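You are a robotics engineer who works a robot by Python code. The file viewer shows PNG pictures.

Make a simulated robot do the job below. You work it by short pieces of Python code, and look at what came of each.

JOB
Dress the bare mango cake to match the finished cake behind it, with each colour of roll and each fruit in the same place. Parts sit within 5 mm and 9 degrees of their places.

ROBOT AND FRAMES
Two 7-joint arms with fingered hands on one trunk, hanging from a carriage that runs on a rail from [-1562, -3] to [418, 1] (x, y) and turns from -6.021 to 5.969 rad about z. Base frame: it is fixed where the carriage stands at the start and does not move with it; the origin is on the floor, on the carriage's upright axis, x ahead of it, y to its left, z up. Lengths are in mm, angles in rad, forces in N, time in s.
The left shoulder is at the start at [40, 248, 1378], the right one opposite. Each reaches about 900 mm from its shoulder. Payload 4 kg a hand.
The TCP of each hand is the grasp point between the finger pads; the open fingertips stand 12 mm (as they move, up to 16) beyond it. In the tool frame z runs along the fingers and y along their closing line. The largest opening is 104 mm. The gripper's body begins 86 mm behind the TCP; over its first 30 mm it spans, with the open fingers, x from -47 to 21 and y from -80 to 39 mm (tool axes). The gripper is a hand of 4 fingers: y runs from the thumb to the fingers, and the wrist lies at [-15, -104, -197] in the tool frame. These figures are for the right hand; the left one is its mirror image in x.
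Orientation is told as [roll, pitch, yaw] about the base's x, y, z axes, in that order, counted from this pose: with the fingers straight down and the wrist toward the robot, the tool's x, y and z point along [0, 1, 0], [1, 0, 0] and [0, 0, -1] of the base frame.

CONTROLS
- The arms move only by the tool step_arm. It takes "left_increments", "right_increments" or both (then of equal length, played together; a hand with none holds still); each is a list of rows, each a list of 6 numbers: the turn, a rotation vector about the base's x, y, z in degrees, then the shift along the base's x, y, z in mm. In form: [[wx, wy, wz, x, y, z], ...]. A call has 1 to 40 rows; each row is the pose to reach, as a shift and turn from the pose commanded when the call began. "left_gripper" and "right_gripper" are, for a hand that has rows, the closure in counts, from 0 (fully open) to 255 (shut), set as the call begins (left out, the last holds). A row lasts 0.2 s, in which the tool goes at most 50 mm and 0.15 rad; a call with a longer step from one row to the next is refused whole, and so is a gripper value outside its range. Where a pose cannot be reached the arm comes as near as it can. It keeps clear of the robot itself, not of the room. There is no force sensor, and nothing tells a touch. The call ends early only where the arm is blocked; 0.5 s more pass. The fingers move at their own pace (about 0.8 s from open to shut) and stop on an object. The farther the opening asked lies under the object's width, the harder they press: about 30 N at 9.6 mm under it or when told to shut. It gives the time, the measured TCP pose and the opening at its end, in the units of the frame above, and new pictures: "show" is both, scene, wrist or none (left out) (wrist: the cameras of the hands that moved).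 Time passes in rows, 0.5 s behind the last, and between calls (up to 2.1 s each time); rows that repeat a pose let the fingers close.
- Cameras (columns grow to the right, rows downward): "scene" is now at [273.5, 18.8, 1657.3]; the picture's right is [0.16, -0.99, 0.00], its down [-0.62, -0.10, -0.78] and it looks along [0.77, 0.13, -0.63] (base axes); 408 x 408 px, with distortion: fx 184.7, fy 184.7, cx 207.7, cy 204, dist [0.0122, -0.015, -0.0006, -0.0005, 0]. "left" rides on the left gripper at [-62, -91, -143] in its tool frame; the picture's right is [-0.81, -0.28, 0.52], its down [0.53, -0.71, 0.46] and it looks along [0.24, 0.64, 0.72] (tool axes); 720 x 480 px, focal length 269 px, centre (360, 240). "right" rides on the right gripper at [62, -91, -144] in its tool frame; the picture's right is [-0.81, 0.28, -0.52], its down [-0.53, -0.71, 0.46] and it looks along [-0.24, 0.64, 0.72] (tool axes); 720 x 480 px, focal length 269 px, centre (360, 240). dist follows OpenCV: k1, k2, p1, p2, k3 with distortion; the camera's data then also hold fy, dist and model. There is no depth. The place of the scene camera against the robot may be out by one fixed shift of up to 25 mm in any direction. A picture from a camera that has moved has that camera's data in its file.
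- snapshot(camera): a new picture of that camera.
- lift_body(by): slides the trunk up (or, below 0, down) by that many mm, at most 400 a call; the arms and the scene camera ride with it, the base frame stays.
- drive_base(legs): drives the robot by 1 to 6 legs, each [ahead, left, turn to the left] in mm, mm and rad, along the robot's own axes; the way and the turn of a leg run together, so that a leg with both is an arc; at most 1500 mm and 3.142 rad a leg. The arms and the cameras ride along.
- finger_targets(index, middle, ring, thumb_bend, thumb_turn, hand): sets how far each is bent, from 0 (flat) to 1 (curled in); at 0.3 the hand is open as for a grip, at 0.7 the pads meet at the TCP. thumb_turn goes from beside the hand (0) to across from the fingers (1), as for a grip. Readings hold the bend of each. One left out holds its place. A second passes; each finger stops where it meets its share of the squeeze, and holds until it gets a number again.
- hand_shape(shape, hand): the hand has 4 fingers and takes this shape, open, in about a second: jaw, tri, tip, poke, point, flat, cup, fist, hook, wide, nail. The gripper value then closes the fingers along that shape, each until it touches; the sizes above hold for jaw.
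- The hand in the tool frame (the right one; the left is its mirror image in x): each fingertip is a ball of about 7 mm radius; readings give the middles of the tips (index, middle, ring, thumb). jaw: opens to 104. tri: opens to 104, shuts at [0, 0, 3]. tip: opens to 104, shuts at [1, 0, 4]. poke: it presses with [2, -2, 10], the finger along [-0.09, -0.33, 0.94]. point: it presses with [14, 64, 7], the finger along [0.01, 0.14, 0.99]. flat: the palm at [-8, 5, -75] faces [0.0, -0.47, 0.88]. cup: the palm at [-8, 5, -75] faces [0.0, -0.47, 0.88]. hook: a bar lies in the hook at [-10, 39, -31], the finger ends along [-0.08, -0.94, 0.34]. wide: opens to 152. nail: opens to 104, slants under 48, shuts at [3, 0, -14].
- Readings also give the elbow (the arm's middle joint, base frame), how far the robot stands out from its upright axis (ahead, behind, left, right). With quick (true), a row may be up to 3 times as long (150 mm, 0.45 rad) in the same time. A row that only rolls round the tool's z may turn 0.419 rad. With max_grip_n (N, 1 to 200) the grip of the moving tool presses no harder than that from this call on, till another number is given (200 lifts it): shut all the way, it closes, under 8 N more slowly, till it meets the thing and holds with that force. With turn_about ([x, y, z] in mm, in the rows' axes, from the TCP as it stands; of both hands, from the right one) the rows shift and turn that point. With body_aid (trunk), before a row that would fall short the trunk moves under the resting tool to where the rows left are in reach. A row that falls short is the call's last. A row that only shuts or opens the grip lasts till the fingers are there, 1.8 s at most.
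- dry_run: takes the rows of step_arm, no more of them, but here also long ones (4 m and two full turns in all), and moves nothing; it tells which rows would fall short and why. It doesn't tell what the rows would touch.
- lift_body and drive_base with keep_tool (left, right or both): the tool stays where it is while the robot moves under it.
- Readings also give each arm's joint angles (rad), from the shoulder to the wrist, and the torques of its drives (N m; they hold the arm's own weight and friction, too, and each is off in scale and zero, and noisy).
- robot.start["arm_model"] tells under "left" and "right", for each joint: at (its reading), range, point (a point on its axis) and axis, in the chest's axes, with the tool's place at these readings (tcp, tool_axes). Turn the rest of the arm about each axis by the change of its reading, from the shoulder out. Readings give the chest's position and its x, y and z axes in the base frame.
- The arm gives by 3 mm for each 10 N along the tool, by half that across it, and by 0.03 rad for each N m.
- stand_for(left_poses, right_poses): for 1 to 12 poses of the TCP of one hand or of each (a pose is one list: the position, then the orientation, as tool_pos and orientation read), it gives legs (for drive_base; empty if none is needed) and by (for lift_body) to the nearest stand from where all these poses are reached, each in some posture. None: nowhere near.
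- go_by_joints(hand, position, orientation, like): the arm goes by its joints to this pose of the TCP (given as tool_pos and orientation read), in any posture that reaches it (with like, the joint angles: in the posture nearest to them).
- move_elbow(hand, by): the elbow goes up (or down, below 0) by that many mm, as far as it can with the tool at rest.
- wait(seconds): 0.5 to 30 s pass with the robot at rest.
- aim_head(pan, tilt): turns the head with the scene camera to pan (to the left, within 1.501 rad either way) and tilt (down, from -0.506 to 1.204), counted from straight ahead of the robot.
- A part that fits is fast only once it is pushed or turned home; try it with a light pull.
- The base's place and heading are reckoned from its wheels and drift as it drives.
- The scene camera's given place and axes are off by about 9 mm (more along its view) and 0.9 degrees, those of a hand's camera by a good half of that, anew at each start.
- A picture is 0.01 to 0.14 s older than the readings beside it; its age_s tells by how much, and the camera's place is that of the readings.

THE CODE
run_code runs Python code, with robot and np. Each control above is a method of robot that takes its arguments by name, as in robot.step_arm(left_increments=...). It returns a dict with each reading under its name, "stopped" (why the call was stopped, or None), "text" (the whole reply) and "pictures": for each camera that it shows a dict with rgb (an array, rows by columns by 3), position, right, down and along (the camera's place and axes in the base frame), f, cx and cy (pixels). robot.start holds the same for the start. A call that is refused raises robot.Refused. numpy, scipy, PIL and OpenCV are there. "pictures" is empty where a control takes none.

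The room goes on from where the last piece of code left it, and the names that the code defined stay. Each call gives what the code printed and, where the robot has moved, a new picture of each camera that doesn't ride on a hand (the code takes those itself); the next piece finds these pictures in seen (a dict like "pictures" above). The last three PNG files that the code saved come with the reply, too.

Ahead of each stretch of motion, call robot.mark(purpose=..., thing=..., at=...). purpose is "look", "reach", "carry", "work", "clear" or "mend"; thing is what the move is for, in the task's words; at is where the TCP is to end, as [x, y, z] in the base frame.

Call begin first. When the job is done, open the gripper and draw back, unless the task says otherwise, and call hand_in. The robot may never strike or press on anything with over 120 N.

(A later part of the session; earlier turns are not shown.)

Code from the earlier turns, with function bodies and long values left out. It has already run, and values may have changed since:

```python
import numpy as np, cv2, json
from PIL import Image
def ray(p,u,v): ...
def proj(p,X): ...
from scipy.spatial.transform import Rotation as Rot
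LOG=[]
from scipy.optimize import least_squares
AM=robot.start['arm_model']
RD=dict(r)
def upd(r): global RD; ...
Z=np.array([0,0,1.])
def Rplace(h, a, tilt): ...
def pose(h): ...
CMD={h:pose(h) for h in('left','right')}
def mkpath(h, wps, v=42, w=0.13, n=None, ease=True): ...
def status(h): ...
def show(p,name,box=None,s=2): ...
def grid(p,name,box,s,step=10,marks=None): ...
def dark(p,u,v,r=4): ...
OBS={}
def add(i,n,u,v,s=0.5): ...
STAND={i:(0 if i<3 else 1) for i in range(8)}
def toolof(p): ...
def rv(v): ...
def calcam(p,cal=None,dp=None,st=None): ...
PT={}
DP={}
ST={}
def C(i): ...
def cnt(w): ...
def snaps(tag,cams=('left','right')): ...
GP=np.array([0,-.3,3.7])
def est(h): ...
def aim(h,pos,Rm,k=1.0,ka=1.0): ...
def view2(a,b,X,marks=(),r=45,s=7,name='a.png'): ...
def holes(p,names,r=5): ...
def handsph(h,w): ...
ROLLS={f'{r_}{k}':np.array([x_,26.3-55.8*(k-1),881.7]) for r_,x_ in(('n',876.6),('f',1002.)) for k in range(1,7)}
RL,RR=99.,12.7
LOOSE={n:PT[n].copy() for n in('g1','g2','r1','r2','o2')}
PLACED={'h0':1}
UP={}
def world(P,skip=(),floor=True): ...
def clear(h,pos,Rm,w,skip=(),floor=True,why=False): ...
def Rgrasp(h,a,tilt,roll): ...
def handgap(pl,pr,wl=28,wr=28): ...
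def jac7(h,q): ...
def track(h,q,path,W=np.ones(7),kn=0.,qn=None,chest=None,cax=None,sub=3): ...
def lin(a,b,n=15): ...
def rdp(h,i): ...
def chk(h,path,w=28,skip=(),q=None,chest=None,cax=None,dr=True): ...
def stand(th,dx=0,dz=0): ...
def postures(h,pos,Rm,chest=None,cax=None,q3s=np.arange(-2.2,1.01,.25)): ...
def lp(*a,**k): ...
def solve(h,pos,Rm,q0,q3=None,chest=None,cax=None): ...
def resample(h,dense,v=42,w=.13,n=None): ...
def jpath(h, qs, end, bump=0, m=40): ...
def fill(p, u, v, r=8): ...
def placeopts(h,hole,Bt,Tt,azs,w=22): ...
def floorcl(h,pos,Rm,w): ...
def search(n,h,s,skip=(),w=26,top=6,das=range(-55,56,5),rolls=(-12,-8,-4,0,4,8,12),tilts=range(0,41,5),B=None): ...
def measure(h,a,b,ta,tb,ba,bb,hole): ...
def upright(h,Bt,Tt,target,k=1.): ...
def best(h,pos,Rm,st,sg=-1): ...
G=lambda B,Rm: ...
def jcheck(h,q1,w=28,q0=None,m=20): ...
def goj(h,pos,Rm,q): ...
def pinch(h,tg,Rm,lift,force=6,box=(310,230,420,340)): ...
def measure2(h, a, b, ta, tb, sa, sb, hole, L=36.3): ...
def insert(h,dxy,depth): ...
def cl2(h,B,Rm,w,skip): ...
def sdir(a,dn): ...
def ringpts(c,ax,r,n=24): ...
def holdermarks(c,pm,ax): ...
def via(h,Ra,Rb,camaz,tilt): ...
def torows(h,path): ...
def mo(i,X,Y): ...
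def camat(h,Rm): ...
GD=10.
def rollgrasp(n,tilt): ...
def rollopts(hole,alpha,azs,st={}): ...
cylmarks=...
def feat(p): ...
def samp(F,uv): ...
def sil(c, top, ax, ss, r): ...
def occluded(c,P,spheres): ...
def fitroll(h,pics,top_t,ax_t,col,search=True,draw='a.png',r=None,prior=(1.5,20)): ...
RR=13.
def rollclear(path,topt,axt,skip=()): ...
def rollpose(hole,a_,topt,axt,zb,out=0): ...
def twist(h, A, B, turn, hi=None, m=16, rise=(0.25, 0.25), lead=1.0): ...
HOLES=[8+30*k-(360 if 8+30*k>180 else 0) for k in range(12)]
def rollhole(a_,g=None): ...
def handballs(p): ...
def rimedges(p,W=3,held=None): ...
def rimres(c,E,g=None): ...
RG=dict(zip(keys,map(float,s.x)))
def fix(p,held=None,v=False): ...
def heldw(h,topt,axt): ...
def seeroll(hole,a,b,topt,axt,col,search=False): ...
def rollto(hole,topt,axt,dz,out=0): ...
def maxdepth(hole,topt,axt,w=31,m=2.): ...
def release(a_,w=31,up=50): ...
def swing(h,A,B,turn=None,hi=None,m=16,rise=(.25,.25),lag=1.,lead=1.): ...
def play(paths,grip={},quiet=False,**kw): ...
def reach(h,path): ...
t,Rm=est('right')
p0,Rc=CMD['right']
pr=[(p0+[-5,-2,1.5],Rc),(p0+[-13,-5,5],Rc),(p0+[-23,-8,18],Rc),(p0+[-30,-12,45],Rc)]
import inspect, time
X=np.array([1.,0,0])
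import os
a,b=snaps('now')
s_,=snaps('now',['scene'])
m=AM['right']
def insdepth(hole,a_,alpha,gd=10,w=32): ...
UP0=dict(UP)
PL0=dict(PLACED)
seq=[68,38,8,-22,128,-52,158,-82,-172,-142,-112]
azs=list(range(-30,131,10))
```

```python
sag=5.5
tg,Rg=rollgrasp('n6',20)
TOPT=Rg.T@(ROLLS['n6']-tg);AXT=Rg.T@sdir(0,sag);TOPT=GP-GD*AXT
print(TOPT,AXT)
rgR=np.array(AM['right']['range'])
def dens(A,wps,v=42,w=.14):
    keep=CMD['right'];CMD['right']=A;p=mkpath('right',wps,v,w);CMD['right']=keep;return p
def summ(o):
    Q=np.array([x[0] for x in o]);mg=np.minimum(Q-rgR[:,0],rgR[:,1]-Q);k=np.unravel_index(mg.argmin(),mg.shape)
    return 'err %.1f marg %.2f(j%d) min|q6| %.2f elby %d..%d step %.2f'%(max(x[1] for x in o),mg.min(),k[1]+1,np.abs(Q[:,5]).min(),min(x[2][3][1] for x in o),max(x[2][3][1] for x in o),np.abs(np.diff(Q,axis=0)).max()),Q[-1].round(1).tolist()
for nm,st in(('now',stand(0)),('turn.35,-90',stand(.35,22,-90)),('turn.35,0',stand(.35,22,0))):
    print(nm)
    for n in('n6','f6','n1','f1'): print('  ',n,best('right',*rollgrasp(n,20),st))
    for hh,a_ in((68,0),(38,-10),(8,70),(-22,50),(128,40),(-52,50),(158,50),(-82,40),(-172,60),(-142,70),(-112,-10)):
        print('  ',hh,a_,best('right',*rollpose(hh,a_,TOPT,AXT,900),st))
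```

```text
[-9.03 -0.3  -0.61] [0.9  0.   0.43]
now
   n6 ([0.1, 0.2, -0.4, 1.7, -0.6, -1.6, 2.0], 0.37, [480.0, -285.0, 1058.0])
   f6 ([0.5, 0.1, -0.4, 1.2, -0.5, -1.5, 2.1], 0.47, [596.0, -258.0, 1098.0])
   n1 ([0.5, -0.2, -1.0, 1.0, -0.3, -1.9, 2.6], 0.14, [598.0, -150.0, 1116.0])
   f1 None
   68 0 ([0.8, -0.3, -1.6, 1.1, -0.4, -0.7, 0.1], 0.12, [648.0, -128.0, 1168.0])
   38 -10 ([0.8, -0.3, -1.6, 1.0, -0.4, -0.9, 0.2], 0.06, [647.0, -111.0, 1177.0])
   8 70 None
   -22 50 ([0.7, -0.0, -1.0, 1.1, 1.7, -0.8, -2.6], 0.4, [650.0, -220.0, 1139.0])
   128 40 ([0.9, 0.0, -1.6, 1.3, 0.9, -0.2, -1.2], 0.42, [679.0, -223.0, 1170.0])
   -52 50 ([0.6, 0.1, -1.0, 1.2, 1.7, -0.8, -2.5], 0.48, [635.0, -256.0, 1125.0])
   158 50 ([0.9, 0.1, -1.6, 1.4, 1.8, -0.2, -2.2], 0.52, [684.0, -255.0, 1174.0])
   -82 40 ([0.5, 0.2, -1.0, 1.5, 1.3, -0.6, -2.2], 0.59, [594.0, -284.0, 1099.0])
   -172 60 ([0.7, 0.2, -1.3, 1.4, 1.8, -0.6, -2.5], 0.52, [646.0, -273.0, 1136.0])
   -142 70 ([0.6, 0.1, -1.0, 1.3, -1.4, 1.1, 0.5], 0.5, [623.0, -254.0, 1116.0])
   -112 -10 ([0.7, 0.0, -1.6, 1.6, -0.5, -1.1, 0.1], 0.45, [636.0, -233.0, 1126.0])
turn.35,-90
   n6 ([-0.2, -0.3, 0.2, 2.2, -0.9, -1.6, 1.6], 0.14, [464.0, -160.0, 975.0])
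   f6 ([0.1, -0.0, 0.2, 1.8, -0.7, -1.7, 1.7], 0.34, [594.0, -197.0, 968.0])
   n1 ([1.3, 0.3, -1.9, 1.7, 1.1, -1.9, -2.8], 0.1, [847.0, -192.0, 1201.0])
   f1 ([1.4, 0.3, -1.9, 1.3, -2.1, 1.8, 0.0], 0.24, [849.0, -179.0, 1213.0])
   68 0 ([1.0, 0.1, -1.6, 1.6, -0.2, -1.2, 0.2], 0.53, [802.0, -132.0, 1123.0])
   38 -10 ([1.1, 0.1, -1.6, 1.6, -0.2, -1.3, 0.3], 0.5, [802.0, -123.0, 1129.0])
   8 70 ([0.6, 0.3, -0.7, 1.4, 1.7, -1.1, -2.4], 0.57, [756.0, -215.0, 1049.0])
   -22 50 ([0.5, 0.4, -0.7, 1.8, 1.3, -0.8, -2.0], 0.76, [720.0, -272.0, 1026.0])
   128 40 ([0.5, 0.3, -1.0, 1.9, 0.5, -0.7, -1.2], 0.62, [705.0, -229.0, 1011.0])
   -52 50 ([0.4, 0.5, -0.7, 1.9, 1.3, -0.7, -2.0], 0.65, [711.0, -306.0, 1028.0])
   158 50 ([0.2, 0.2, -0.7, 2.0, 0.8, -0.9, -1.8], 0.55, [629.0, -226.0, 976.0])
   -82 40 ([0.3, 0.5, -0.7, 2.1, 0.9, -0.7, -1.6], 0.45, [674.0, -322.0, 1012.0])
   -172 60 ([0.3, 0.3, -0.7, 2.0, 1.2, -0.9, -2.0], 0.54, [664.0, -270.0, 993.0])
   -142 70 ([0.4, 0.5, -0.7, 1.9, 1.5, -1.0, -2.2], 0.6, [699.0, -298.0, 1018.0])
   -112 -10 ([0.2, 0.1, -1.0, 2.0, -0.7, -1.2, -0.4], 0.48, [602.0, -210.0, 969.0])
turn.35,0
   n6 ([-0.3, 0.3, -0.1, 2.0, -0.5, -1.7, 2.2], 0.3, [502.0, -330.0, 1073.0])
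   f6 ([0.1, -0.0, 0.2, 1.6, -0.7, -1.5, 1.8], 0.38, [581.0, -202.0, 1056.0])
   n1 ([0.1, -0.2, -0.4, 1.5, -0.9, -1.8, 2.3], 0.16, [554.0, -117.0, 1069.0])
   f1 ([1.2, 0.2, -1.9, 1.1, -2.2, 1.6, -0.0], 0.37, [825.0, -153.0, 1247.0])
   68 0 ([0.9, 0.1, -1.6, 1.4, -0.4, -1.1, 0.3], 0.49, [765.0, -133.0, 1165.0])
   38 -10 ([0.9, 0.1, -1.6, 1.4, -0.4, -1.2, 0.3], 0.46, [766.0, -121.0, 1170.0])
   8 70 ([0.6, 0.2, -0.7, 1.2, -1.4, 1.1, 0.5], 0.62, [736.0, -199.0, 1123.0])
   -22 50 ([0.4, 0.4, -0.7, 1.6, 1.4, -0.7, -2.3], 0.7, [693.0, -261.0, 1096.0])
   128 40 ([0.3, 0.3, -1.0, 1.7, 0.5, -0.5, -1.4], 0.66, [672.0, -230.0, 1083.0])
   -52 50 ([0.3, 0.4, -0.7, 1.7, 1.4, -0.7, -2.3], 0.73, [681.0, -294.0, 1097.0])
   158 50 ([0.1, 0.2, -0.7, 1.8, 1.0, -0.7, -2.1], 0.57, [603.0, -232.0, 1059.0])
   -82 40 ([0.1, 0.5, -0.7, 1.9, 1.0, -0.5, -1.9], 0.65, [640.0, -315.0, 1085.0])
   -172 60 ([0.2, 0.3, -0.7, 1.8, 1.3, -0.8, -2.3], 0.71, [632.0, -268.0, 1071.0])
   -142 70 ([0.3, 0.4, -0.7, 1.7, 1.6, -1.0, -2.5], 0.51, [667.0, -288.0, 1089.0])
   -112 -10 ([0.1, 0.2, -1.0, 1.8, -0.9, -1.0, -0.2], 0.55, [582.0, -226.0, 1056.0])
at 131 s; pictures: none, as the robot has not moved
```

```python
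o2=LOOSE['o2'];g2=LOOSE['g2']
print('roll sign check: thumb height for roll +20',(Rgrasp('right',110,25,20)@np.array([0,-17,0]))[2])
T={'o2a':G(o2+[0,0,3],Rgrasp('right',110,25,20)),'o2b':G(o2+[18,5,0],Rgrasp('right',112,25,0)),
   'g2ring':G(g2,Rgrasp('right',55,-20,0)),'g2cam':G(g2,Rgrasp('right',-115,8,-8)),
   'n6':rollgrasp('n6',20),'f6':rollgrasp('f6',20),'n1':rollgrasp('n1',25),'f1':rollgrasp('f1',25),'cand':G([813.3,-274,925],Rplace('right',10,15))}
t0=time.time()
for th,dx,dz in((.4,0,-50),(.4,0,-100),(.55,0,0),(.55,0,-60),(.7,0,-30)):
    st=stand(th,dx,dz);print(th,dx,dz)
    for k,v in T.items(): print('   ',k,best('right',*v,st))
    print('    left',solve('left',*pose('left'),RD['left_joint angles'],**st).round(2))
print(time.time()-t0)
```

```text
roll sign check: thumb height for roll +20 5.814342436536368
0.4 0 -50
    o2a None
    o2b ([0.8, 0.4, -0.7, 0.8, 1.1, -0.7, 0.1], 0.74, [785.0, -215.0, 1133.0])
    g2ring ([0.1, 0.2, 0.2, 1.7, -0.5, -1.6, 0.6], 0.44, [601.0, -255.0, 1014.0])
    g2cam ([1.2, 0.7, -1.9, 0.5, 2.2, -1.8, -2.6], 0.2, [819.0, -299.0, 1221.0])
    n6 ([-0.3, -0.1, 0.2, 2.1, -0.7, -1.6, 1.8], 0.3, [462.0, -209.0, 1008.0])
    f6 ([0.1, 0.1, 0.2, 1.7, -0.6, -1.6, 1.8], 0.39, [589.0, -219.0, 1009.0])
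    n1 ([1.2, 0.4, -1.9, 1.6, 1.0, -1.9, -2.8], 0.13, [826.0, -185.0, 1211.0])
    f1 ([1.3, 0.3, -1.9, 1.2, -2.2, 1.7, 0.1], 0.31, [829.0, -167.0, 1226.0])
    cand None
    left [ 0.71  1.   -1.05  1.46 -0.08  0.7   0.94]
0.4 0 -100
    o2a ([1.0, 0.3, -0.7, 0.6, 1.1, -1.1, 0.3], 0.61, [812.0, -184.0, 1129.0])
    o2b ([0.8, 0.5, -0.7, 1.0, 1.1, -0.8, 0.3], 0.86, [788.0, -237.0, 1090.0])
    g2ring ([0.1, 0.2, 0.2, 1.8, -0.5, -1.7, 0.6], 0.32, [614.0, -260.0, 968.0])
    g2cam ([1.3, 0.9, -1.9, 0.7, 2.2, -1.8, -2.5], 0.19, [815.0, -340.0, 1210.0])
    n6 ([-0.2, -0.1, 0.2, 2.2, -0.8, -1.7, 1.7], 0.3, [474.0, -204.0, 956.0])
    f6 ([0.1, 0.1, 0.2, 1.8, -0.6, -1.7, 1.7], 0.28, [600.0, -219.0, 961.0])
    n1 ([1.3, 0.4, -1.9, 1.7, 1.1, -1.9, -2.8], 0.08, [837.0, -191.0, 1194.0])
    f1 ([1.4, 0.4, -1.9, 1.4, -2.1, 1.8, 0.1], 0.24, [839.0, -180.0, 1206.0])
    cand None
    left [ 0.76  1.06 -1.03  1.56 -0.12  0.65  1.06]
0.55 0 0
    o2a ([0.9, 0.4, -0.7, 0.6, 1.2, -0.9, 0.2], 0.53, [824.0, -168.0, 1198.0])
    o2b ([0.7, 0.6, -0.7, 0.8, 1.2, -0.6, 0.1], 0.81, [801.0, -222.0, 1168.0])
    g2ring ([1.1, 1.3, -1.9, 1.7, 0.7, -1.3, 1.9], 0.67, [799.0, -395.0, 1316.0])
    g2cam ([1.0, 0.9, -1.9, 0.5, 2.3, -1.7, -2.7], 0.3, [838.0, -289.0, 1255.0])
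    n6 ([-0.5, 0.1, 0.2, 2.1, -0.5, -1.6, 2.1], 0.39, [484.0, -293.0, 1077.0])
    f6 ([-0.1, 0.3, 0.2, 1.7, -0.4, -1.6, 2.0], 0.4, [602.0, -277.0, 1068.0])
    n1 ([1.1, 0.5, -1.9, 1.6, 0.9, -1.8, -2.7], 0.19, [847.0, -167.0, 1237.0])
    f1 ([0.3, -0.1, -0.1, 1.3, -0.8, -1.7, 2.3], 0.29, [641.0, -92.0, 1080.0])
    cand ([-1.0, 2.3, -0.7, 2.1, -1.7, -0.9, 2.5], 0.14, [843.0, -312.0, 1465.0])
    left [ 0.83  0.7  -1.19  1.16 -0.15  0.83  0.92]
0.55 0 -60
    o2a ([0.8, 0.6, -0.7, 0.8, 1.2, -1.0, 0.4], 0.81, [827.0, -209.0, 1142.0])
    o2b ([0.7, 0.7, -0.7, 1.1, 1.1, -0.7, 0.3], 1.03, [806.0, -255.0, 1123.0])
    g2ring ([0.0, 0.1, 0.5, 1.8, -0.6, -1.5, 0.5], 0.46, [598.0, -202.0, 995.0])
    g2cam ([1.2, 1.1, -1.9, 0.8, 2.3, -1.7, -2.5], 0.3, [834.0, -339.0, 1245.0])
    n6 ([-0.5, 0.2, 0.2, 2.2, -0.4, -1.8, 2.1], 0.22, [499.0, -319.0, 1024.0])
    f6 ([0.0, -0.1, 0.5, 1.9, -0.7, -1.5, 1.6], 0.33, [585.0, -161.0, 995.0])
    n1 ([1.2, 0.6, -1.9, 1.8, 1.0, -1.9, -2.7], 0.11, [862.0, -178.0, 1212.0])
    f1 ([0.3, -0.1, -0.1, 1.4, -0.9, -1.8, 2.2], 0.19, [640.0, -88.0, 1021.0])
    cand ([-0.5, 2.3, -1.0, 2.2, -2.1, -0.7, 2.7], 0.31, [777.0, -368.0, 1475.0])
    left [ 0.89  0.78 -1.18  1.32 -0.19  0.74  1.04]
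0.7 0 -30
    o2a ([0.6, 0.8, -0.7, 1.0, 1.3, -0.9, 0.4], 0.95, [846.0, -226.0, 1171.0])
    o2b ([0.5, 0.9, -0.7, 1.2, 1.2, -0.5, 0.4], 1.13, [830.0, -265.0, 1164.0])
    g2ring ([-0.1, 1.5, -0.7, 1.9, 0.7, -1.3, 1.9], 0.66, [805.0, -398.0, 1316.0])
    g2cam ([1.1, 1.3, -1.9, 0.9, 2.4, -1.6, -2.6], 0.39, [855.0, -323.0, 1277.0])
    n6 ([-0.5, -0.2, 0.5, 2.2, -0.6, -1.5, 1.9], 0.24, [459.0, -214.0, 1050.0])
    f6 ([-0.2, 0.1, 0.5, 1.9, -0.5, -1.6, 1.9], 0.4, [590.0, -236.0, 1030.0])
    n1 ([-0.1, -0.2, -0.1, 1.8, -1.0, -1.9, 2.3], 0.16, [536.0, -113.0, 1029.0])
    f1 ([1.2, 0.8, -1.9, 1.5, -2.2, 1.7, 0.2], 0.31, [892.0, -163.0, 1252.0])
    cand ([-0.3, 2.1, -1.3, 2.1, -2.0, -0.7, 2.6], 0.38, [810.0, -357.0, 1475.0])
    left [ 0.97  0.5  -1.27  1.04 -0.22  0.87  1.02]
23.062024116516113
at 131 s; pictures: none, as the robot has not moved
```

```python
AZ=np.arange(-30,61,5);todo=[h_ for h_ in HOLES if h_!=98]
PLACED['h180']=1;PLACED['h240']=1
base_={};pair={}
for hh in todo:
    UP.clear();UP.update(UP0);base_[hh]=np.array([insdepth(hh,x,65) for x in AZ])
    for oo in todo:
        if oo!=hh:
            UP.clear();UP.update(UP0);UP[oo]='x';pair[hh,oo]=np.array([insdepth(hh,x,65) for x in AZ])
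UP.clear();UP.update(UP0);PLACED.clear();PLACED.update(PL0)
from functools import lru_cache
def step(hh,S):
    d=base_[hh].copy()
    for oo in S: d=np.minimum(d,pair[hh,oo])
    sc=np.minimum(d,23)-np.abs(AZ-5)*.03-np.maximum(-AZ-10,0)*.05;k=sc.argmax()
    blocked=sum(1 for oo in S if oo in(128,158))*(0 if hh in(128,158) else 1)
    return sc[k]-.5*blocked,int(AZ[k]),int(d[k])
@lru_cache(None)
def dp(S):
    if len(S)==11: return 0,()
    o=[]
    for hh in todo:
        if hh in S or (not S and hh not in(8,38)): continue
        s,a_,d=step(hh,S);r,pl=dp(frozenset(S|{hh}));o.append((s+r,((hh,a_,d),)+pl))
    return max(o)
print(dp(frozenset()))
st=stand(.55)
tg,Rg=rollgrasp('n6',20);pre=(tg+[-4,0,70],Rg)
print(camat('right',CMD['right'][1]))
for turn in(180,):
    path=mkpath('right',twist('right',CMD['right'],pre,turn,hi=1035,rise=(.2,.4)),w=.14);o=chk('right',path,33)
    print(summ(o))
    q=o[-1][0]
    for th in np.linspace(0,.55,6)[1:]:
        oo=track('right',q,[pre],**stand(th));q=oo[-1][0];print(round(th,2),q.round(2),oo[-1][2][3].round())
print(handgap([CMD['left']],path))
```

```text
(np.float64(247.8), ((8, 5, 31), (68, 5, 28), (38, -20, 24), (-52, 5, 25), (-82, 5, 25), (-112, 5, 31), (-22, 40, 30), (-142, 5, 31), (-172, -20, 31), (128, 5, 25), (158, 60, 24)))
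(np.float64(117.33938234144263), np.float64(-25.752029938126856))
right rows 19 min clear (36.1, 'candle', [-30.0, 24.0, -33.0, 10.0]) at 18 forearm 165 ikerr 0.0 end q [ 0.06  0.08 -0.32  1.86 -0.64 -1.75  1.85] elb [ 477. -264. 1056.] min elb y -307.0
    every row is in reach
('err 0.0 marg 0.25(j6) min|q6| 0.97 elby -306..-202 step 0.09', [0.1, 0.1, -0.3, 1.9, -0.6, -1.8, 1.8])
0.11 [-0.03  0.13 -0.23  1.95 -0.62 -1.78  1.87] [ 481. -274. 1054.]
0.22 [-0.12  0.16 -0.13  2.03 -0.59 -1.8   1.9 ] [ 485. -283. 1056.]
0.33 [-0.23  0.19 -0.01  2.11 -0.56 -1.8   1.93] [ 487. -291. 1060.]
0.44 [-0.34  0.19  0.1   2.18 -0.52 -1.8   1.96] [ 489. -299. 1068.]
0.55 [-0.46  0.18  0.23  2.24 -0.48 -1.79  1.99] [ 489. -304. 1079.]
(141, 0)
at 131 s; pictures: scene
```

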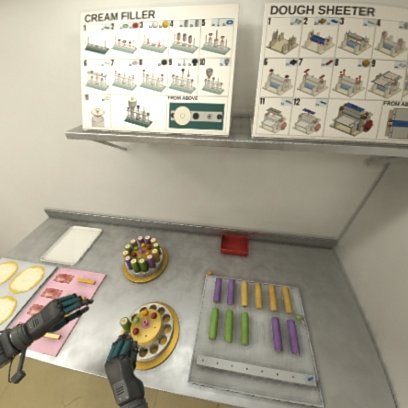

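```python
tg,Rg=rollgrasp('n6',20);pre=(tg+[-3,0,45],Rg)
path=mkpath('right',twist('right',CMD['right'],(tg+[-5,0,75],Rg),180,hi=1035,rise=(.2,.4))+[pre],w=.145)
o=chk('right',path,33,dr=False)
if reach('right',path):
    robot.mark(purpose='reach',thing='purple roll',at=tg.round(1).tolist())
    play({'right':path},grip={'right':cnt(33)},max_grip_n=10)
    b,=snaps('pre n6',['right']);c_=C(b);u,v=proj(c_,ROLLS['n6']+[40,0,0]).astype(int)
    mk_=cylmarks(c_,ROLLS['n6'],X,RL,13.3)+cylmarks(c_,ROLLS['n5'],X,RL,13.3)+[(*proj(c_,PT['g2t']),(0,0,255)),(*proj(c_,LOOSE['g2']),(0,0,255))]
    grid(b,'a.png',(u-130,v-100,u+130,v+100),5,20,mk_);show(b,'b.png',None,1.5)
```

```text
right rows 19 min clear (20.5, 'candle', [-30.0, 24.0, -33.0, 10.0]) at 18 forearm 148 ikerr 0.0 end q [ 0.04  0.08 -0.32  1.8  -0.63 -1.7   1.89] elb [ 473. -263. 1055.] min elb y -307.0
right pos [ 884.  -254.5  927.1] err [ 0.07 -1.2  -2.68] angerr [-0.06  0.23 -0.01] w 30.1 q [0.063, 0.126, -0.36, 1.787, -0.588, -1.723, 1.929] elb [477.0, -277.4, 1058.8]
ids [100]
at 135 s; pictures: scene, a.png, b.png
```

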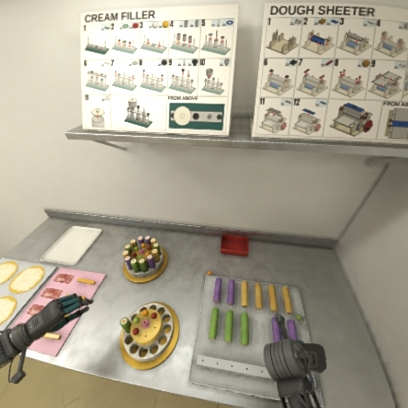

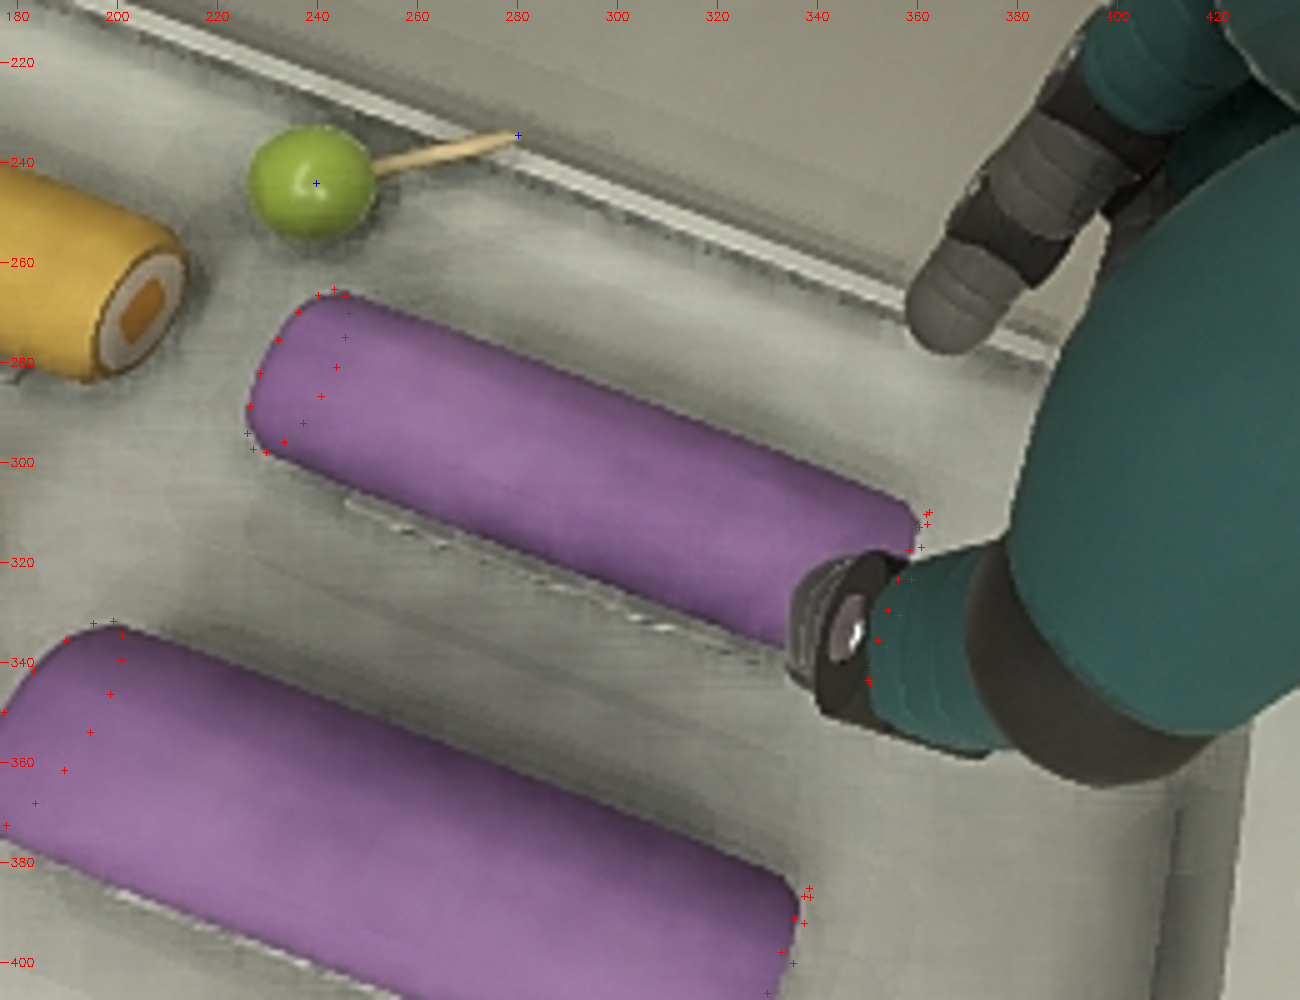

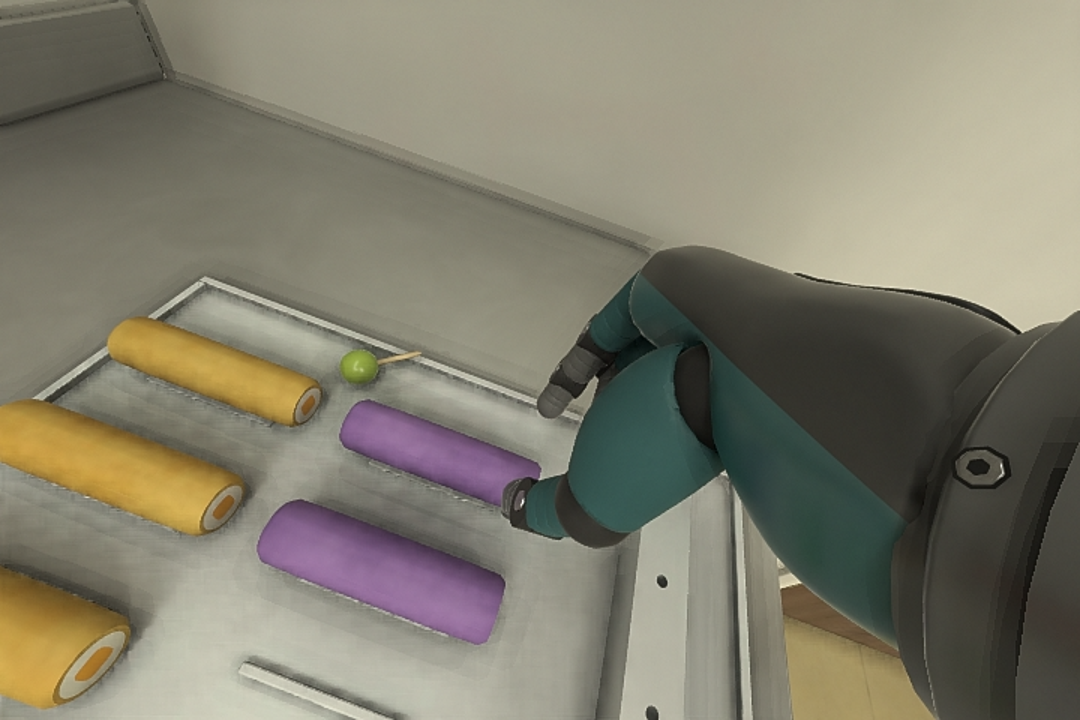

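```python
def rollpick(n,tilt=20,lift=(0,0,40)):
    tg,Rg=rollgrasp(n,tilt);tg=tg+[.7,0,.2]
    play({'right':mkpath('right',[aim('right',tg,Rg)],v=20)},quiet=True)
    play({'right':[CMD['right']]},grip={'right':255},max_grip_n=10,quiet=True)
    g,=snaps('grip',['right']);t,R_=est('right');print('tcp-target',t-tg,'w',RD['right_width'])
    ih0=R_.T@(ROLLS[n]-t);ihx=R_.T@X
    p0,Rc=CMD['right'];l=np.array(lift,float)
    play({'right':[(p0+l*.15,Rc),(p0+l*.5,Rc),(p0+l,Rc)]},quiet=True);print('lifted width',RD['right_width'])
    u,=snaps('lift',['right']);ax=rv([0,-sag,0])@ihx if (rv([0,-sag,0])@ihx)[2]>ihx[2] else rv([0,sag,0])@ihx
    top=ih0+GD*(ihx-ax);hw=heldw('right',top,ax)
    grid(u,'a.png',(180,200,440,400),4,20,cylmarks(C(u),*hw,RL,13.3));return top,ax,u
robot.mark(purpose='reach',thing='purple roll',at=tg.round(1).tolist())
topt,axt,u=rollpick('n6');print(topt,axt,TOPT,AXT)
```

```text
ids [101]
tcp-target [-2.32 -0.56  2.91] w 20.6
lifted width 20.6
ids [102]
[-8.55 -0.88  2.92] [0.91 0.   0.43] [-9.03 -0.3  -0.61] [0.9  0.   0.43]
at 139 s; pictures: scene, a.png
```

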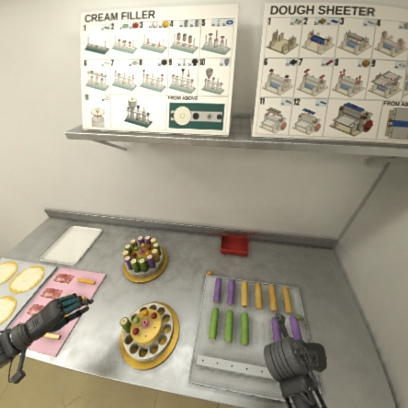

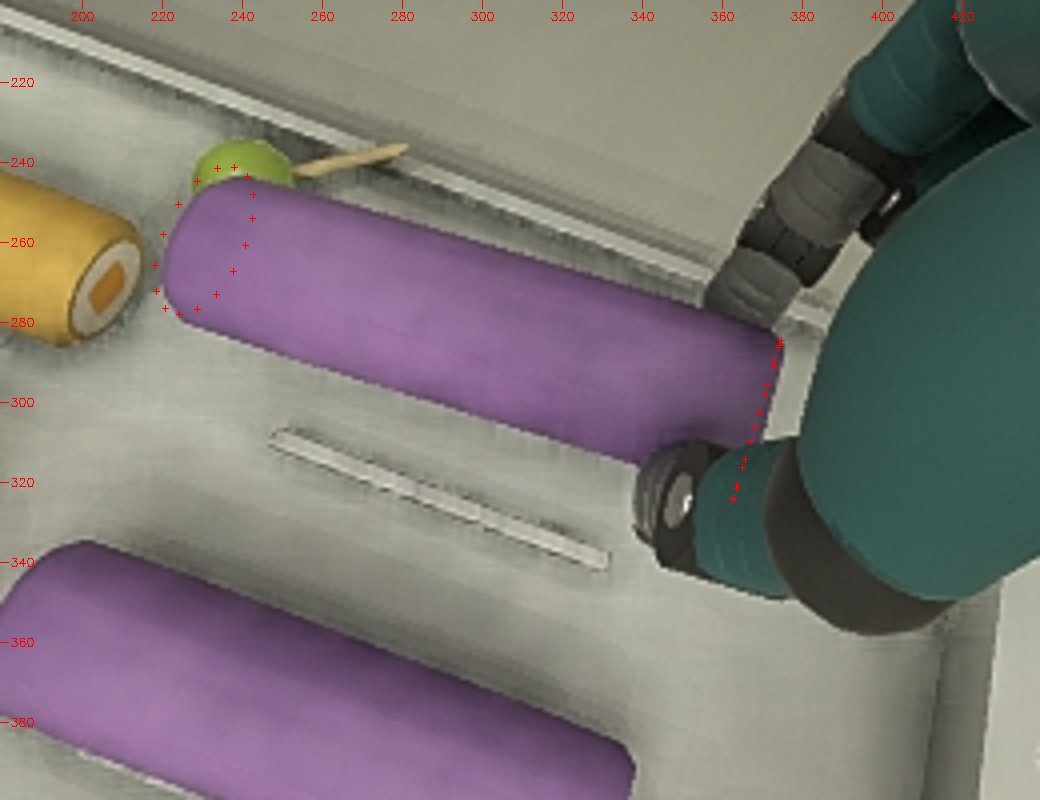

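```python
u2,=snaps('lift2',['right'])
print(RD['t'],RD['right_width'],RD['right_fingertips'],u.get('age_s'),u2.get('age_s'))
status('right');print(est('right')[0]-CMD['right'][0])
for p in(LOG[100],LOG[101],LOG[102],u2): print(p['id'],toolof(p)[0].round(2),p['rd']['right_tool_pos'])
d=np.abs(u2['rgb'].astype(int)-u['rgb'].astype(int)).astype(np.uint8)*3
Image.fromarray(np.hstack([grid(u2,None,(200,220,400,360),3.5,20),grid(dict(rgb=d),None,(200,220,400,360),3.5,20)])).save('a.png')
F=feat(u2);print(F[285,290],F[270,200])
t1,a1=fitroll('right',[u2],topt,axt,'P',search=False,r=13.3,draw='b.png');print(t1,a1)
```

```text
ids [103]
139.2 20.6 [[0.0, 17.0, 4.5], [-8.9, -2.1, -59.4], [-25.1, -4.2, -66.2], [-0.3, -18.6, 3.2]] 0.031 0.031
right pos [ 885.2 -254.7  929.1] err [-1.35 -1.99  1.37] angerr [-0.15  0.56 -0.03] w 20.6 q [0.113, 0.23, -0.449, 1.785, -0.476, -1.775, 2.019] elb [490.7, -308.0, 1063.7]
[-1.62 -1.87  0.22]
100 [ 885.02 -253.89  927.02] [884.0, -254.5, 927.1]
101 [ 885.31 -253.86  887.89] [885.2, -254.1, 888.3]
102 [ 884.93 -254.58  927.96] [885.2, -254.7, 929.1]
103 [ 884.93 -254.58  927.96] [885.2, -254.7, 929.1]
[ 21.71 -17.57  91.87] [ 1.43 30.24 88.54]
fit [ 0.51  1.03 -1.34  0.57  0.29] sd [0.89 1.63 1.32 0.74] inliers 67 of [67] lean 83.1
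[-8.01 -0.27  1.78] [ 0.89 -0.01  0.45]
at 139 s; pictures: a.png, b.png
```

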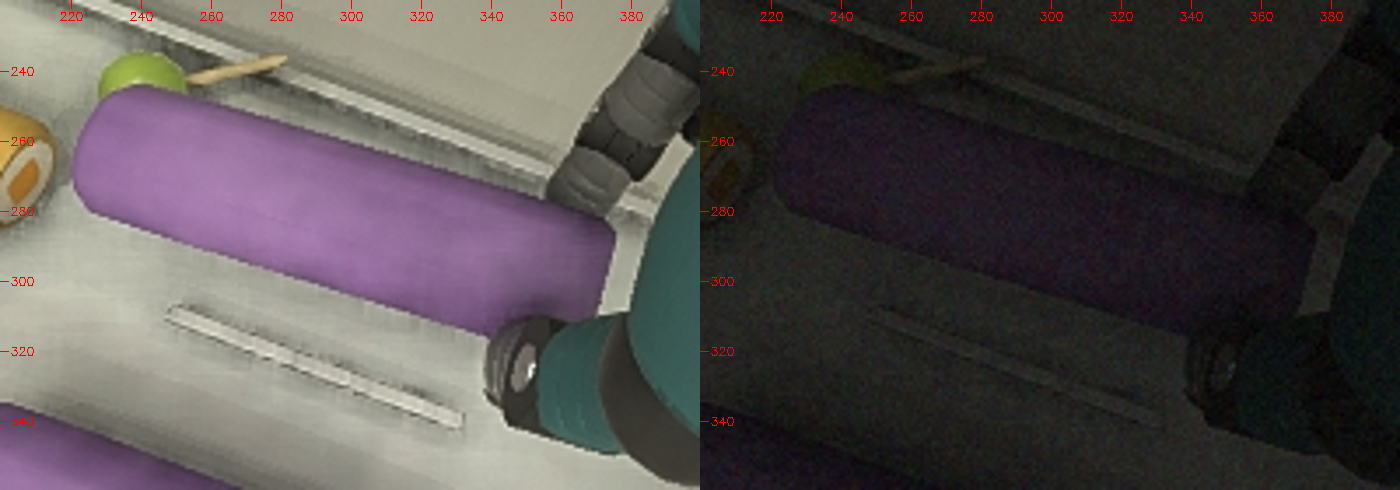

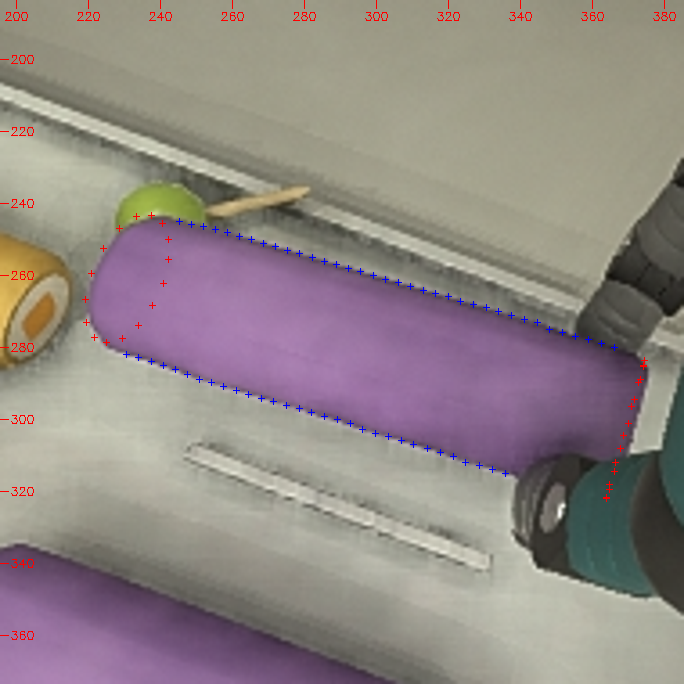

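```python
topt,axt=t1,a1
TH=.55;cb_=np.array([395.1,-1.2,0]);Rz=rv([0,0,-np.degrees(TH)])
hv=rollpose(8,5,topt,axt,975,out=12);P1=(Rz@(hv[0]-cb_)+cb_,Rz@hv[1]);print(hv[0],P1[0])
path=mkpath('right',twist('right',CMD['right'],P1,-180,hi=1066,rise=(.55,.1),lead=1.3),w=.14)
o=chk('right',path,22,('n6',),dr=False);print(summ(o),rollclear(path,topt,axt,('n6',)),reach('right',path))
print([round(float((p+Rm@(topt+RL*axt))[2])) for p,Rm in path])
# left arm while the carriage turns
q=RD['left_joint angles']
for th in np.linspace(0,TH,6)[1:]:
    oo=track('left',q,[pose('left')],**stand(th));q=oo[-1][0];print(round(th,2),q.round(2),oo[-1][2][3].round())
```

```text
[ 940.48  262.71 1067.63] [ 998.    -61.27 1067.63]
right rows 23 min clear (26.9, 'candle', [-30.0, 24.0, -33.0, 10.0]) at 0 forearm 54 ikerr 0.0 end q [ 0.87  0.58 -1.37  1.85 -0.21 -1.01  0.11] elb [ 654. -399. 1197.] min elb y -426.0
('err 0.0 marg 0.25(j6) min|q6| 1.00 elby -425..-314 step 0.13', [0.9, 0.6, -1.4, 1.8, -0.2, -1.0, 0.1]) ((28.7, 'f6'), 0) True
[922, 938, 957, 974, 989, 1002, 1012, 1020, 1025, 1026, 1025, 1021, 1015, 1008, 1001, 995, 989, 984, 979, 976, 974, 973, 973]
0.11 [ 0.24  1.34 -0.87  1.57  0.47  0.8   0.44] [ 410.  565. 1288.]
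0.22 [ 0.42  1.17 -0.93  1.5   0.21  0.75  0.64] [ 386.  551. 1250.]
0.33 [ 0.58  1.02 -1.02  1.41  0.03  0.75  0.78] [ 375.  536. 1226.]
0.44 [ 0.72  0.86 -1.11  1.3  -0.08  0.78  0.87] [ 371.  519. 1212.]
0.55 [ 0.83  0.69 -1.19  1.16 -0.16  0.83  0.92] [ 372.  499. 1205.]
at 139 s; pictures: scene
```

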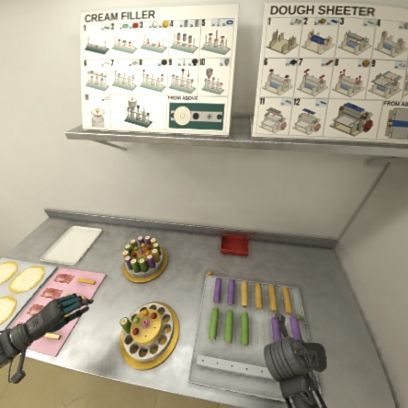

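```python
for lead,a_,rise in((.7,5,(.4,.1)),(.7,15,(.4,.1)),(.5,15,(.4,.1))):
    hv=rollpose(8,a_,topt,axt,972,out=12);P1=(Rz@(hv[0]-cb_)+cb_,Rz@hv[1])
    path=mkpath('right',twist('right',CMD['right'],P1,-180,hi=1062,rise=rise,lead=lead),w=.14)
    o=track('right',RD['right_joint angles'],path);print(summ(o),rollclear(path,topt,axt,('n6',)))
    print([int(x[2][3][1]) for x in o])
```

```text
('err 0.0 marg 0.24(j6) min|q6| 1.01 elby -405..-311 step 0.13', [0.9, 0.6, -1.4, 1.8, -0.2, -1.0, 0.2]) ((29.3, 'f6'), 0)
[-311, -318, -327, -337, -345, -354, -361, -369, -375, -381, -387, -391, -395, -398, -401, -403, -404, -405, -405, -405, -403, -401, -400]
('err 0.0 marg 0.24(j6) min|q6| 0.80 elby -431..-312 step 0.14', [1.0, 0.7, -1.5, 1.9, -0.2, -0.8, 0.2]) ((29.5, 'f6'), 0)
[-312, -320, -331, -342, -353, -363, -373, -382, -391, -398, -405, -411, -416, -420, -423, -426, -429, -430, -431, -431, -430, -428, -427]
('err 0.0 marg 0.24(j6) min|q6| 0.80 elby -429..-307 step 0.14', [1.0, 0.7, -1.5, 1.9, -0.2, -0.8, 0.2]) ((28.8, 'f6'), 0)
[-307, -307, -315, -324, -333, -343, -353, -363, -372, -381, -389, -397, -404, -410, -415, -420, -423, -426, -428, -429, -429, -428, -427]
at 139 s; pictures: none, as the robot has not moved
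```

```python
hv=rollpose(8,3,topt,axt,974,out=12);P1=(Rz@(hv[0]-cb_)+cb_,Rz@hv[1])
path=mkpath('right',twist('right',CMD['right'],P1,-180,hi=1066,rise=(.45,.1),lead=.7),w=.14)
if reach('right',path):
    robot.mark(purpose='carry',thing='purple roll',at=rollpose(8,3,topt,axt,878)[0].round(1).tolist())
    ok=play({'right':path})
    print(RD['right_width'])
    if ok and RD['right_width']>18:
        a0,b0=snaps('before turn');L0=pose('left')
        r=upd(robot.drive_base(legs=[[0,0,TH]],keep_tool='left'));print(r['text'])
        CUR=2
        for h in('left','right'): CMD[h]=pose(h)
        print('left moved',pose('left')[0]-L0[0],np.degrees(Rot.from_matrix(pose('left')[1]@L0[1].T).as_rotvec()))
        a,b=snaps('after turn');show(a,'a.png',None,1.5);show(b,'b.png',None,1.5)
```

```text
right pos [ 997.7  -62.1 1065.6] err [-0.39 -0.98 -0.4 ] angerr [-0.14  0.09  0.19] w 20.5 q [0.899, 0.565, -1.401, 1.838, -0.208, -1.052, 0.145] elb [661.5, -394.4, 1200.7]
20.5
ids [104, 105]
t: 148.9
left_tool_pos: [865.5, 418.8, 1039.7]
left_orientation: [0.324, -0.901, -0.924]
left_width: 20.3
left_shape: tip
left_bend: [0.62, 0.93, 0.95, 0.63, 1.0]
left_fingertips: [[-0.8, 16.9, 3.6], [9.3, -2.6, -47.2], [25.3, -7.5, -55.3], [0.3, -18.0, 2.5]]
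left_joint angles: [0.836, 0.7, -1.211, 1.168, -0.126, 0.824, 0.902]
left_joint torques: [16.61, 4.45, 7.1, 3.83, 0.62, 0.2, 0.0]
left_elbow: [375.1, 500.0, 1205.6]
right_tool_pos: [942.1, 260.8, 1066.3]
right_orientation: [-1.106, -0.007, 1.614]
right_width: 20.1
right_shape: tip
right_bend: [0.61, 1.0, 1.0, 0.63, 1.0]
right_fingertips: [[0.0, 17.0, 4.5], [-8.9, -2.1, -59.4], [-25.1, -4.2, -66.2], [0.2, -18.3, 3.4]]
right_joint angles: [0.899, 0.565, -1.4, 1.838, -0.208, -1.054, 0.147]
right_joint torques: [16.64, 0.17, 8.17, 4.26, -0.76, 0.24, 0.02]
right_elbow: [823.9, -203.2, 1200.0]
trunk travel left (down, up): [-500.0, 263.0]
robot x, y, heading: [388.3, 0.7, 0.544]
stands out: [651.0, 94.0, 511.0, 464.0]
chest position: [389.4, 0.5, 1377.9]
chest axes: [[0.8562, 0.5167, -0.0001], [-0.5167, 0.8562, -0.0001], [0.0, 0.0001, 1.0]]
head pan, tilt: [0.164, 0.681]
left moved [ 1.6 -2.4 -0.9] [-0.18 -0.23 -0.31]
ids [106, 107]
at 149 s; pictures: scene, a.png, b.png
```

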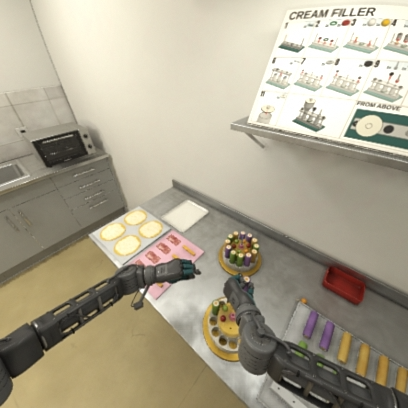

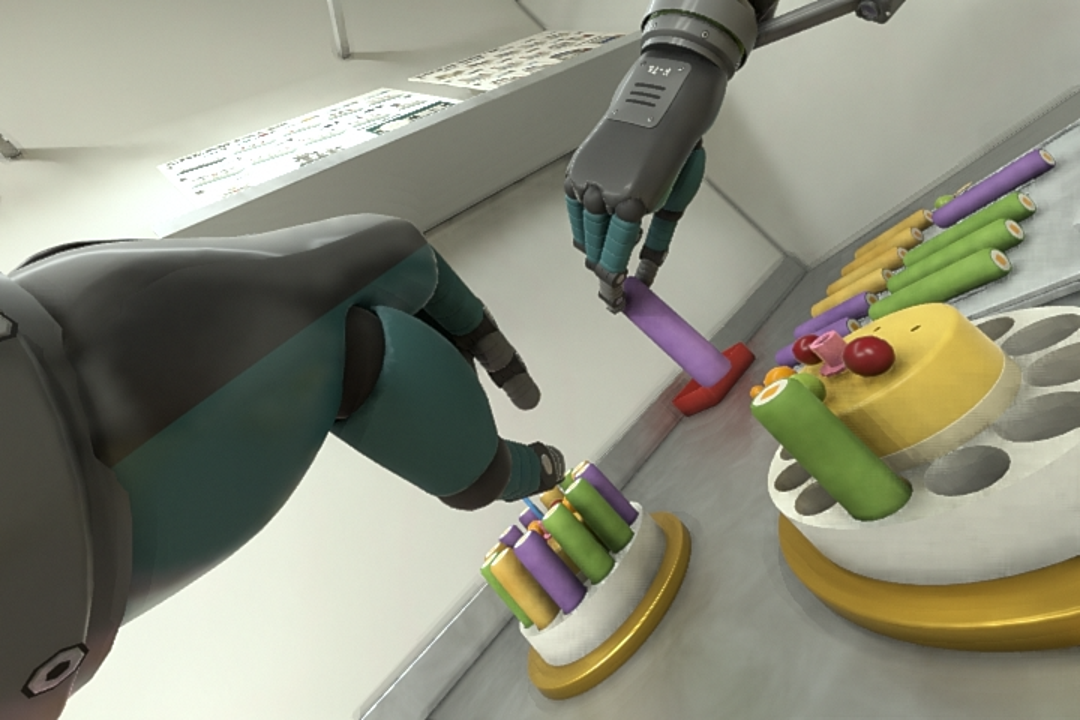

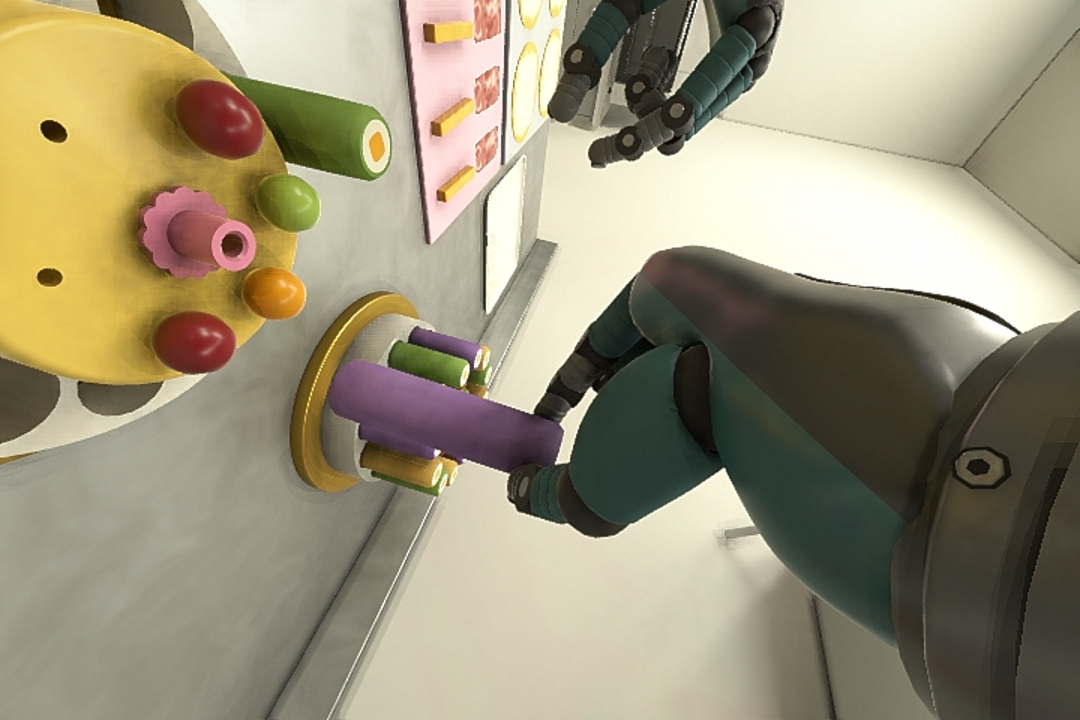

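```python
print(ST,STAND[104],STAND[106])
holes(a0,['h180','h240'],3);fix(a0)
g0=cv2.cvtColor(a0['rgb'],cv2.COLOR_RGB2GRAY);g1=cv2.cvtColor(a['rgb'],cv2.COLOR_RGB2GRAY)
mask=np.zeros_like(g0);mask[20:140,130:400]=255;mask[90:240,540:715]=255;mask[300:470,330:460]=255
p0=cv2.goodFeaturesToTrack(g0,300,.01,6,mask=mask);p1,stt,er=cv2.calcOpticalFlowPyrLK(g0,g1,p0,None,winSize=(13,13),maxLevel=2)
p0=p0[stt[:,0]==1,0];p1=p1[stt[:,0]==1,0];c0=C(a0);XW=[]
for u,v in p0:
    o_,d=ray(c0,u,v)
    XW.append(o_+d*((1350-o_[0])/d[0] if d[2]>0 else ((930 if u<470 else 885)-o_[2])/d[2]))
XW=np.array(XW)
for nm,p in(('L',a),('R',b)):
    for n in('h180','h240'):
        u,v=proj(calcam(p),PT[n]);u2,v2=dark(p,u,v,9 if nm=='R' else 4);print(nm,n,round(u2-u,1),round(v2-v,1));add(p['id'],n,u2,v2,.4 if nm=='R' else .3)
ST[2]=np.zeros(4)
hw=heldw('right',topt,axt)
for W in(6,4,2.5):
    Ea,Eb=rimedges(a,W,hw),rimedges(b,W,hw)
    def f(x):
        r=[x[4:10]/[.6,.6,.6,.07,.07,.07],x[10:16]/[.6,.6,.6,.07,.07,.07],[x[2]/.3]]
        for p,E,d in((a,Ea,x[4:10]),(b,Eb,x[10:16])):
            q=calcam(p,None,d,x[:4]);e=rimres(q,E)/.4;r.append(np.sign(e)*np.sqrt(np.log1p(e*e))*.45)
            for n in('h180','h240'): A=np.array(OBS[(p['id'],n)]);r.append((proj(q,PT[n])-A[:2])/A[2])
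            if p is a: e=(proj(q,XW)-p1).ravel()/.3;r.append(np.sign(e)*np.sqrt(np.log1p(e*e))*.4)
        return np.concatenate(r)
    s=least_squares(f,np.r_[ST[2],np.zeros(12)]);ST[2]=s.x[:4];DP[a['id']]=s.x[4:10];DP[b['id']]=s.x[10:]
    print(W,len(Ea),len(Eb),s.x,np.sqrt(np.diag(np.linalg.inv(s.jac.T@s.jac)))[:4],'flow res',np.median(np.abs(proj(C(a),XW)-p1)))
```

```text
{0: array([ 0.1 , -0.86,  0.  , -0.03])} 1 2
fix left 154 edges 2 pts [-0.73 -0.75  0.11 -0.02  0.02 -0.05] med 0.22
L h180 -1.3 0.5
L h240 -0.7 0.2
R h180 -0.3 1.0
R h240 -0.7 1.2
6 149 33 [-0.04 -0.4  -0.04  0.05 -0.07 -0.47  0.09  0.07  0.02 -0.03  0.07  0.47 -0.24  0.03  0.    0.01] [0.57 0.72 0.25 0.07] flow res 1.1534302089191328
4 149 33 [-0.03 -0.46 -0.04  0.05 -0.07 -0.5   0.08  0.08  0.02 -0.02  0.07  0.5  -0.23  0.03  0.    0.01] [0.57 0.72 0.25 0.06] flow res 1.1834290289065734
2.5 149 33 [-0.03 -0.43 -0.04  0.05 -0.07 -0.5   0.09  0.08  0.02 -0.02  0.07  0.5  -0.24  0.03  0.    0.01] [0.57 0.72 0.25 0.07] flow res 1.1738917919591358
at 149 s; pictures: none, as the robot has not moved
```

```python
e=proj(C(a),XW)-p1
for nm,m_ in(('poster',p0[:,1]<140),('tray',p0[:,0]>535),('model',p0[:,1]>295)):
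    print(nm,m_.sum(),np.median(e[m_],0),np.median(np.abs(e[m_]-np.median(e[m_],0)),0),'flow',np.median((p1-p0)[m_],0))
print(toolof(a)[0]-toolof(a0)[0],np.degrees(Rot.from_matrix(toolof(a)[1]@toolof(a0)[1].T).as_rotvec()))
def f(d):
    q=calcam(a,None,d,None);r=[d/[3,3,1,.5,.5,.5]];e=rimres(q,Ea)/.4;r.append(e*.45)
    for n in('h180','h240'): A=np.array(OBS[(a['id'],n)]);r.append((proj(q,PT[n])-A[:2])/A[2])
    r.append((proj(q,XW)-p1).ravel()/.3*.4);return np.concatenate(r)
s=least_squares(f,np.zeros(6),loss='soft_l1',f_scale=.7);print(s.x,np.median(np.abs(proj(calcam(a,None,s.x),XW)-p1)),np.median(np.abs(rimres(calcam(a,None,s.x),Ea))))
cb=C(b);Mc=np.array([1141.5,386.5,942.2])
grid(b,'b.png',(0,0,360,340),3.2,20,[(*proj(cb,x),(255,0,0)) for x in [PT['h180'],PT['h240'],PT['mouth']]+[PT[n]+[0,0,9.9] for n in('h0','h60','h120','h300')]+list(ringpts(np.array([1141.5,386.5,861]),Z,110,60))+list(ringpts(rollhole(-22),Z,RG['r'],20))])
```

```text
poster 134 [-25.07  10.18] [25.72  9.99] flow [24.26 -9.55]
tray 102 [0.01 0.03] [0.52 0.27] flow [0.11 1.19]
model 65 [-0.3   0.19] [0.58 0.82] flow [-1.25  2.3 ]
[ 1.96 -3.36 -0.59] [-0.22 -0.1  -0.3 ]
[-0.2   1.71  0.25 -0.15  0.5   0.06] 1.9905259336067047 0.6371296903706514
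at 149 s; pictures: b.png
```

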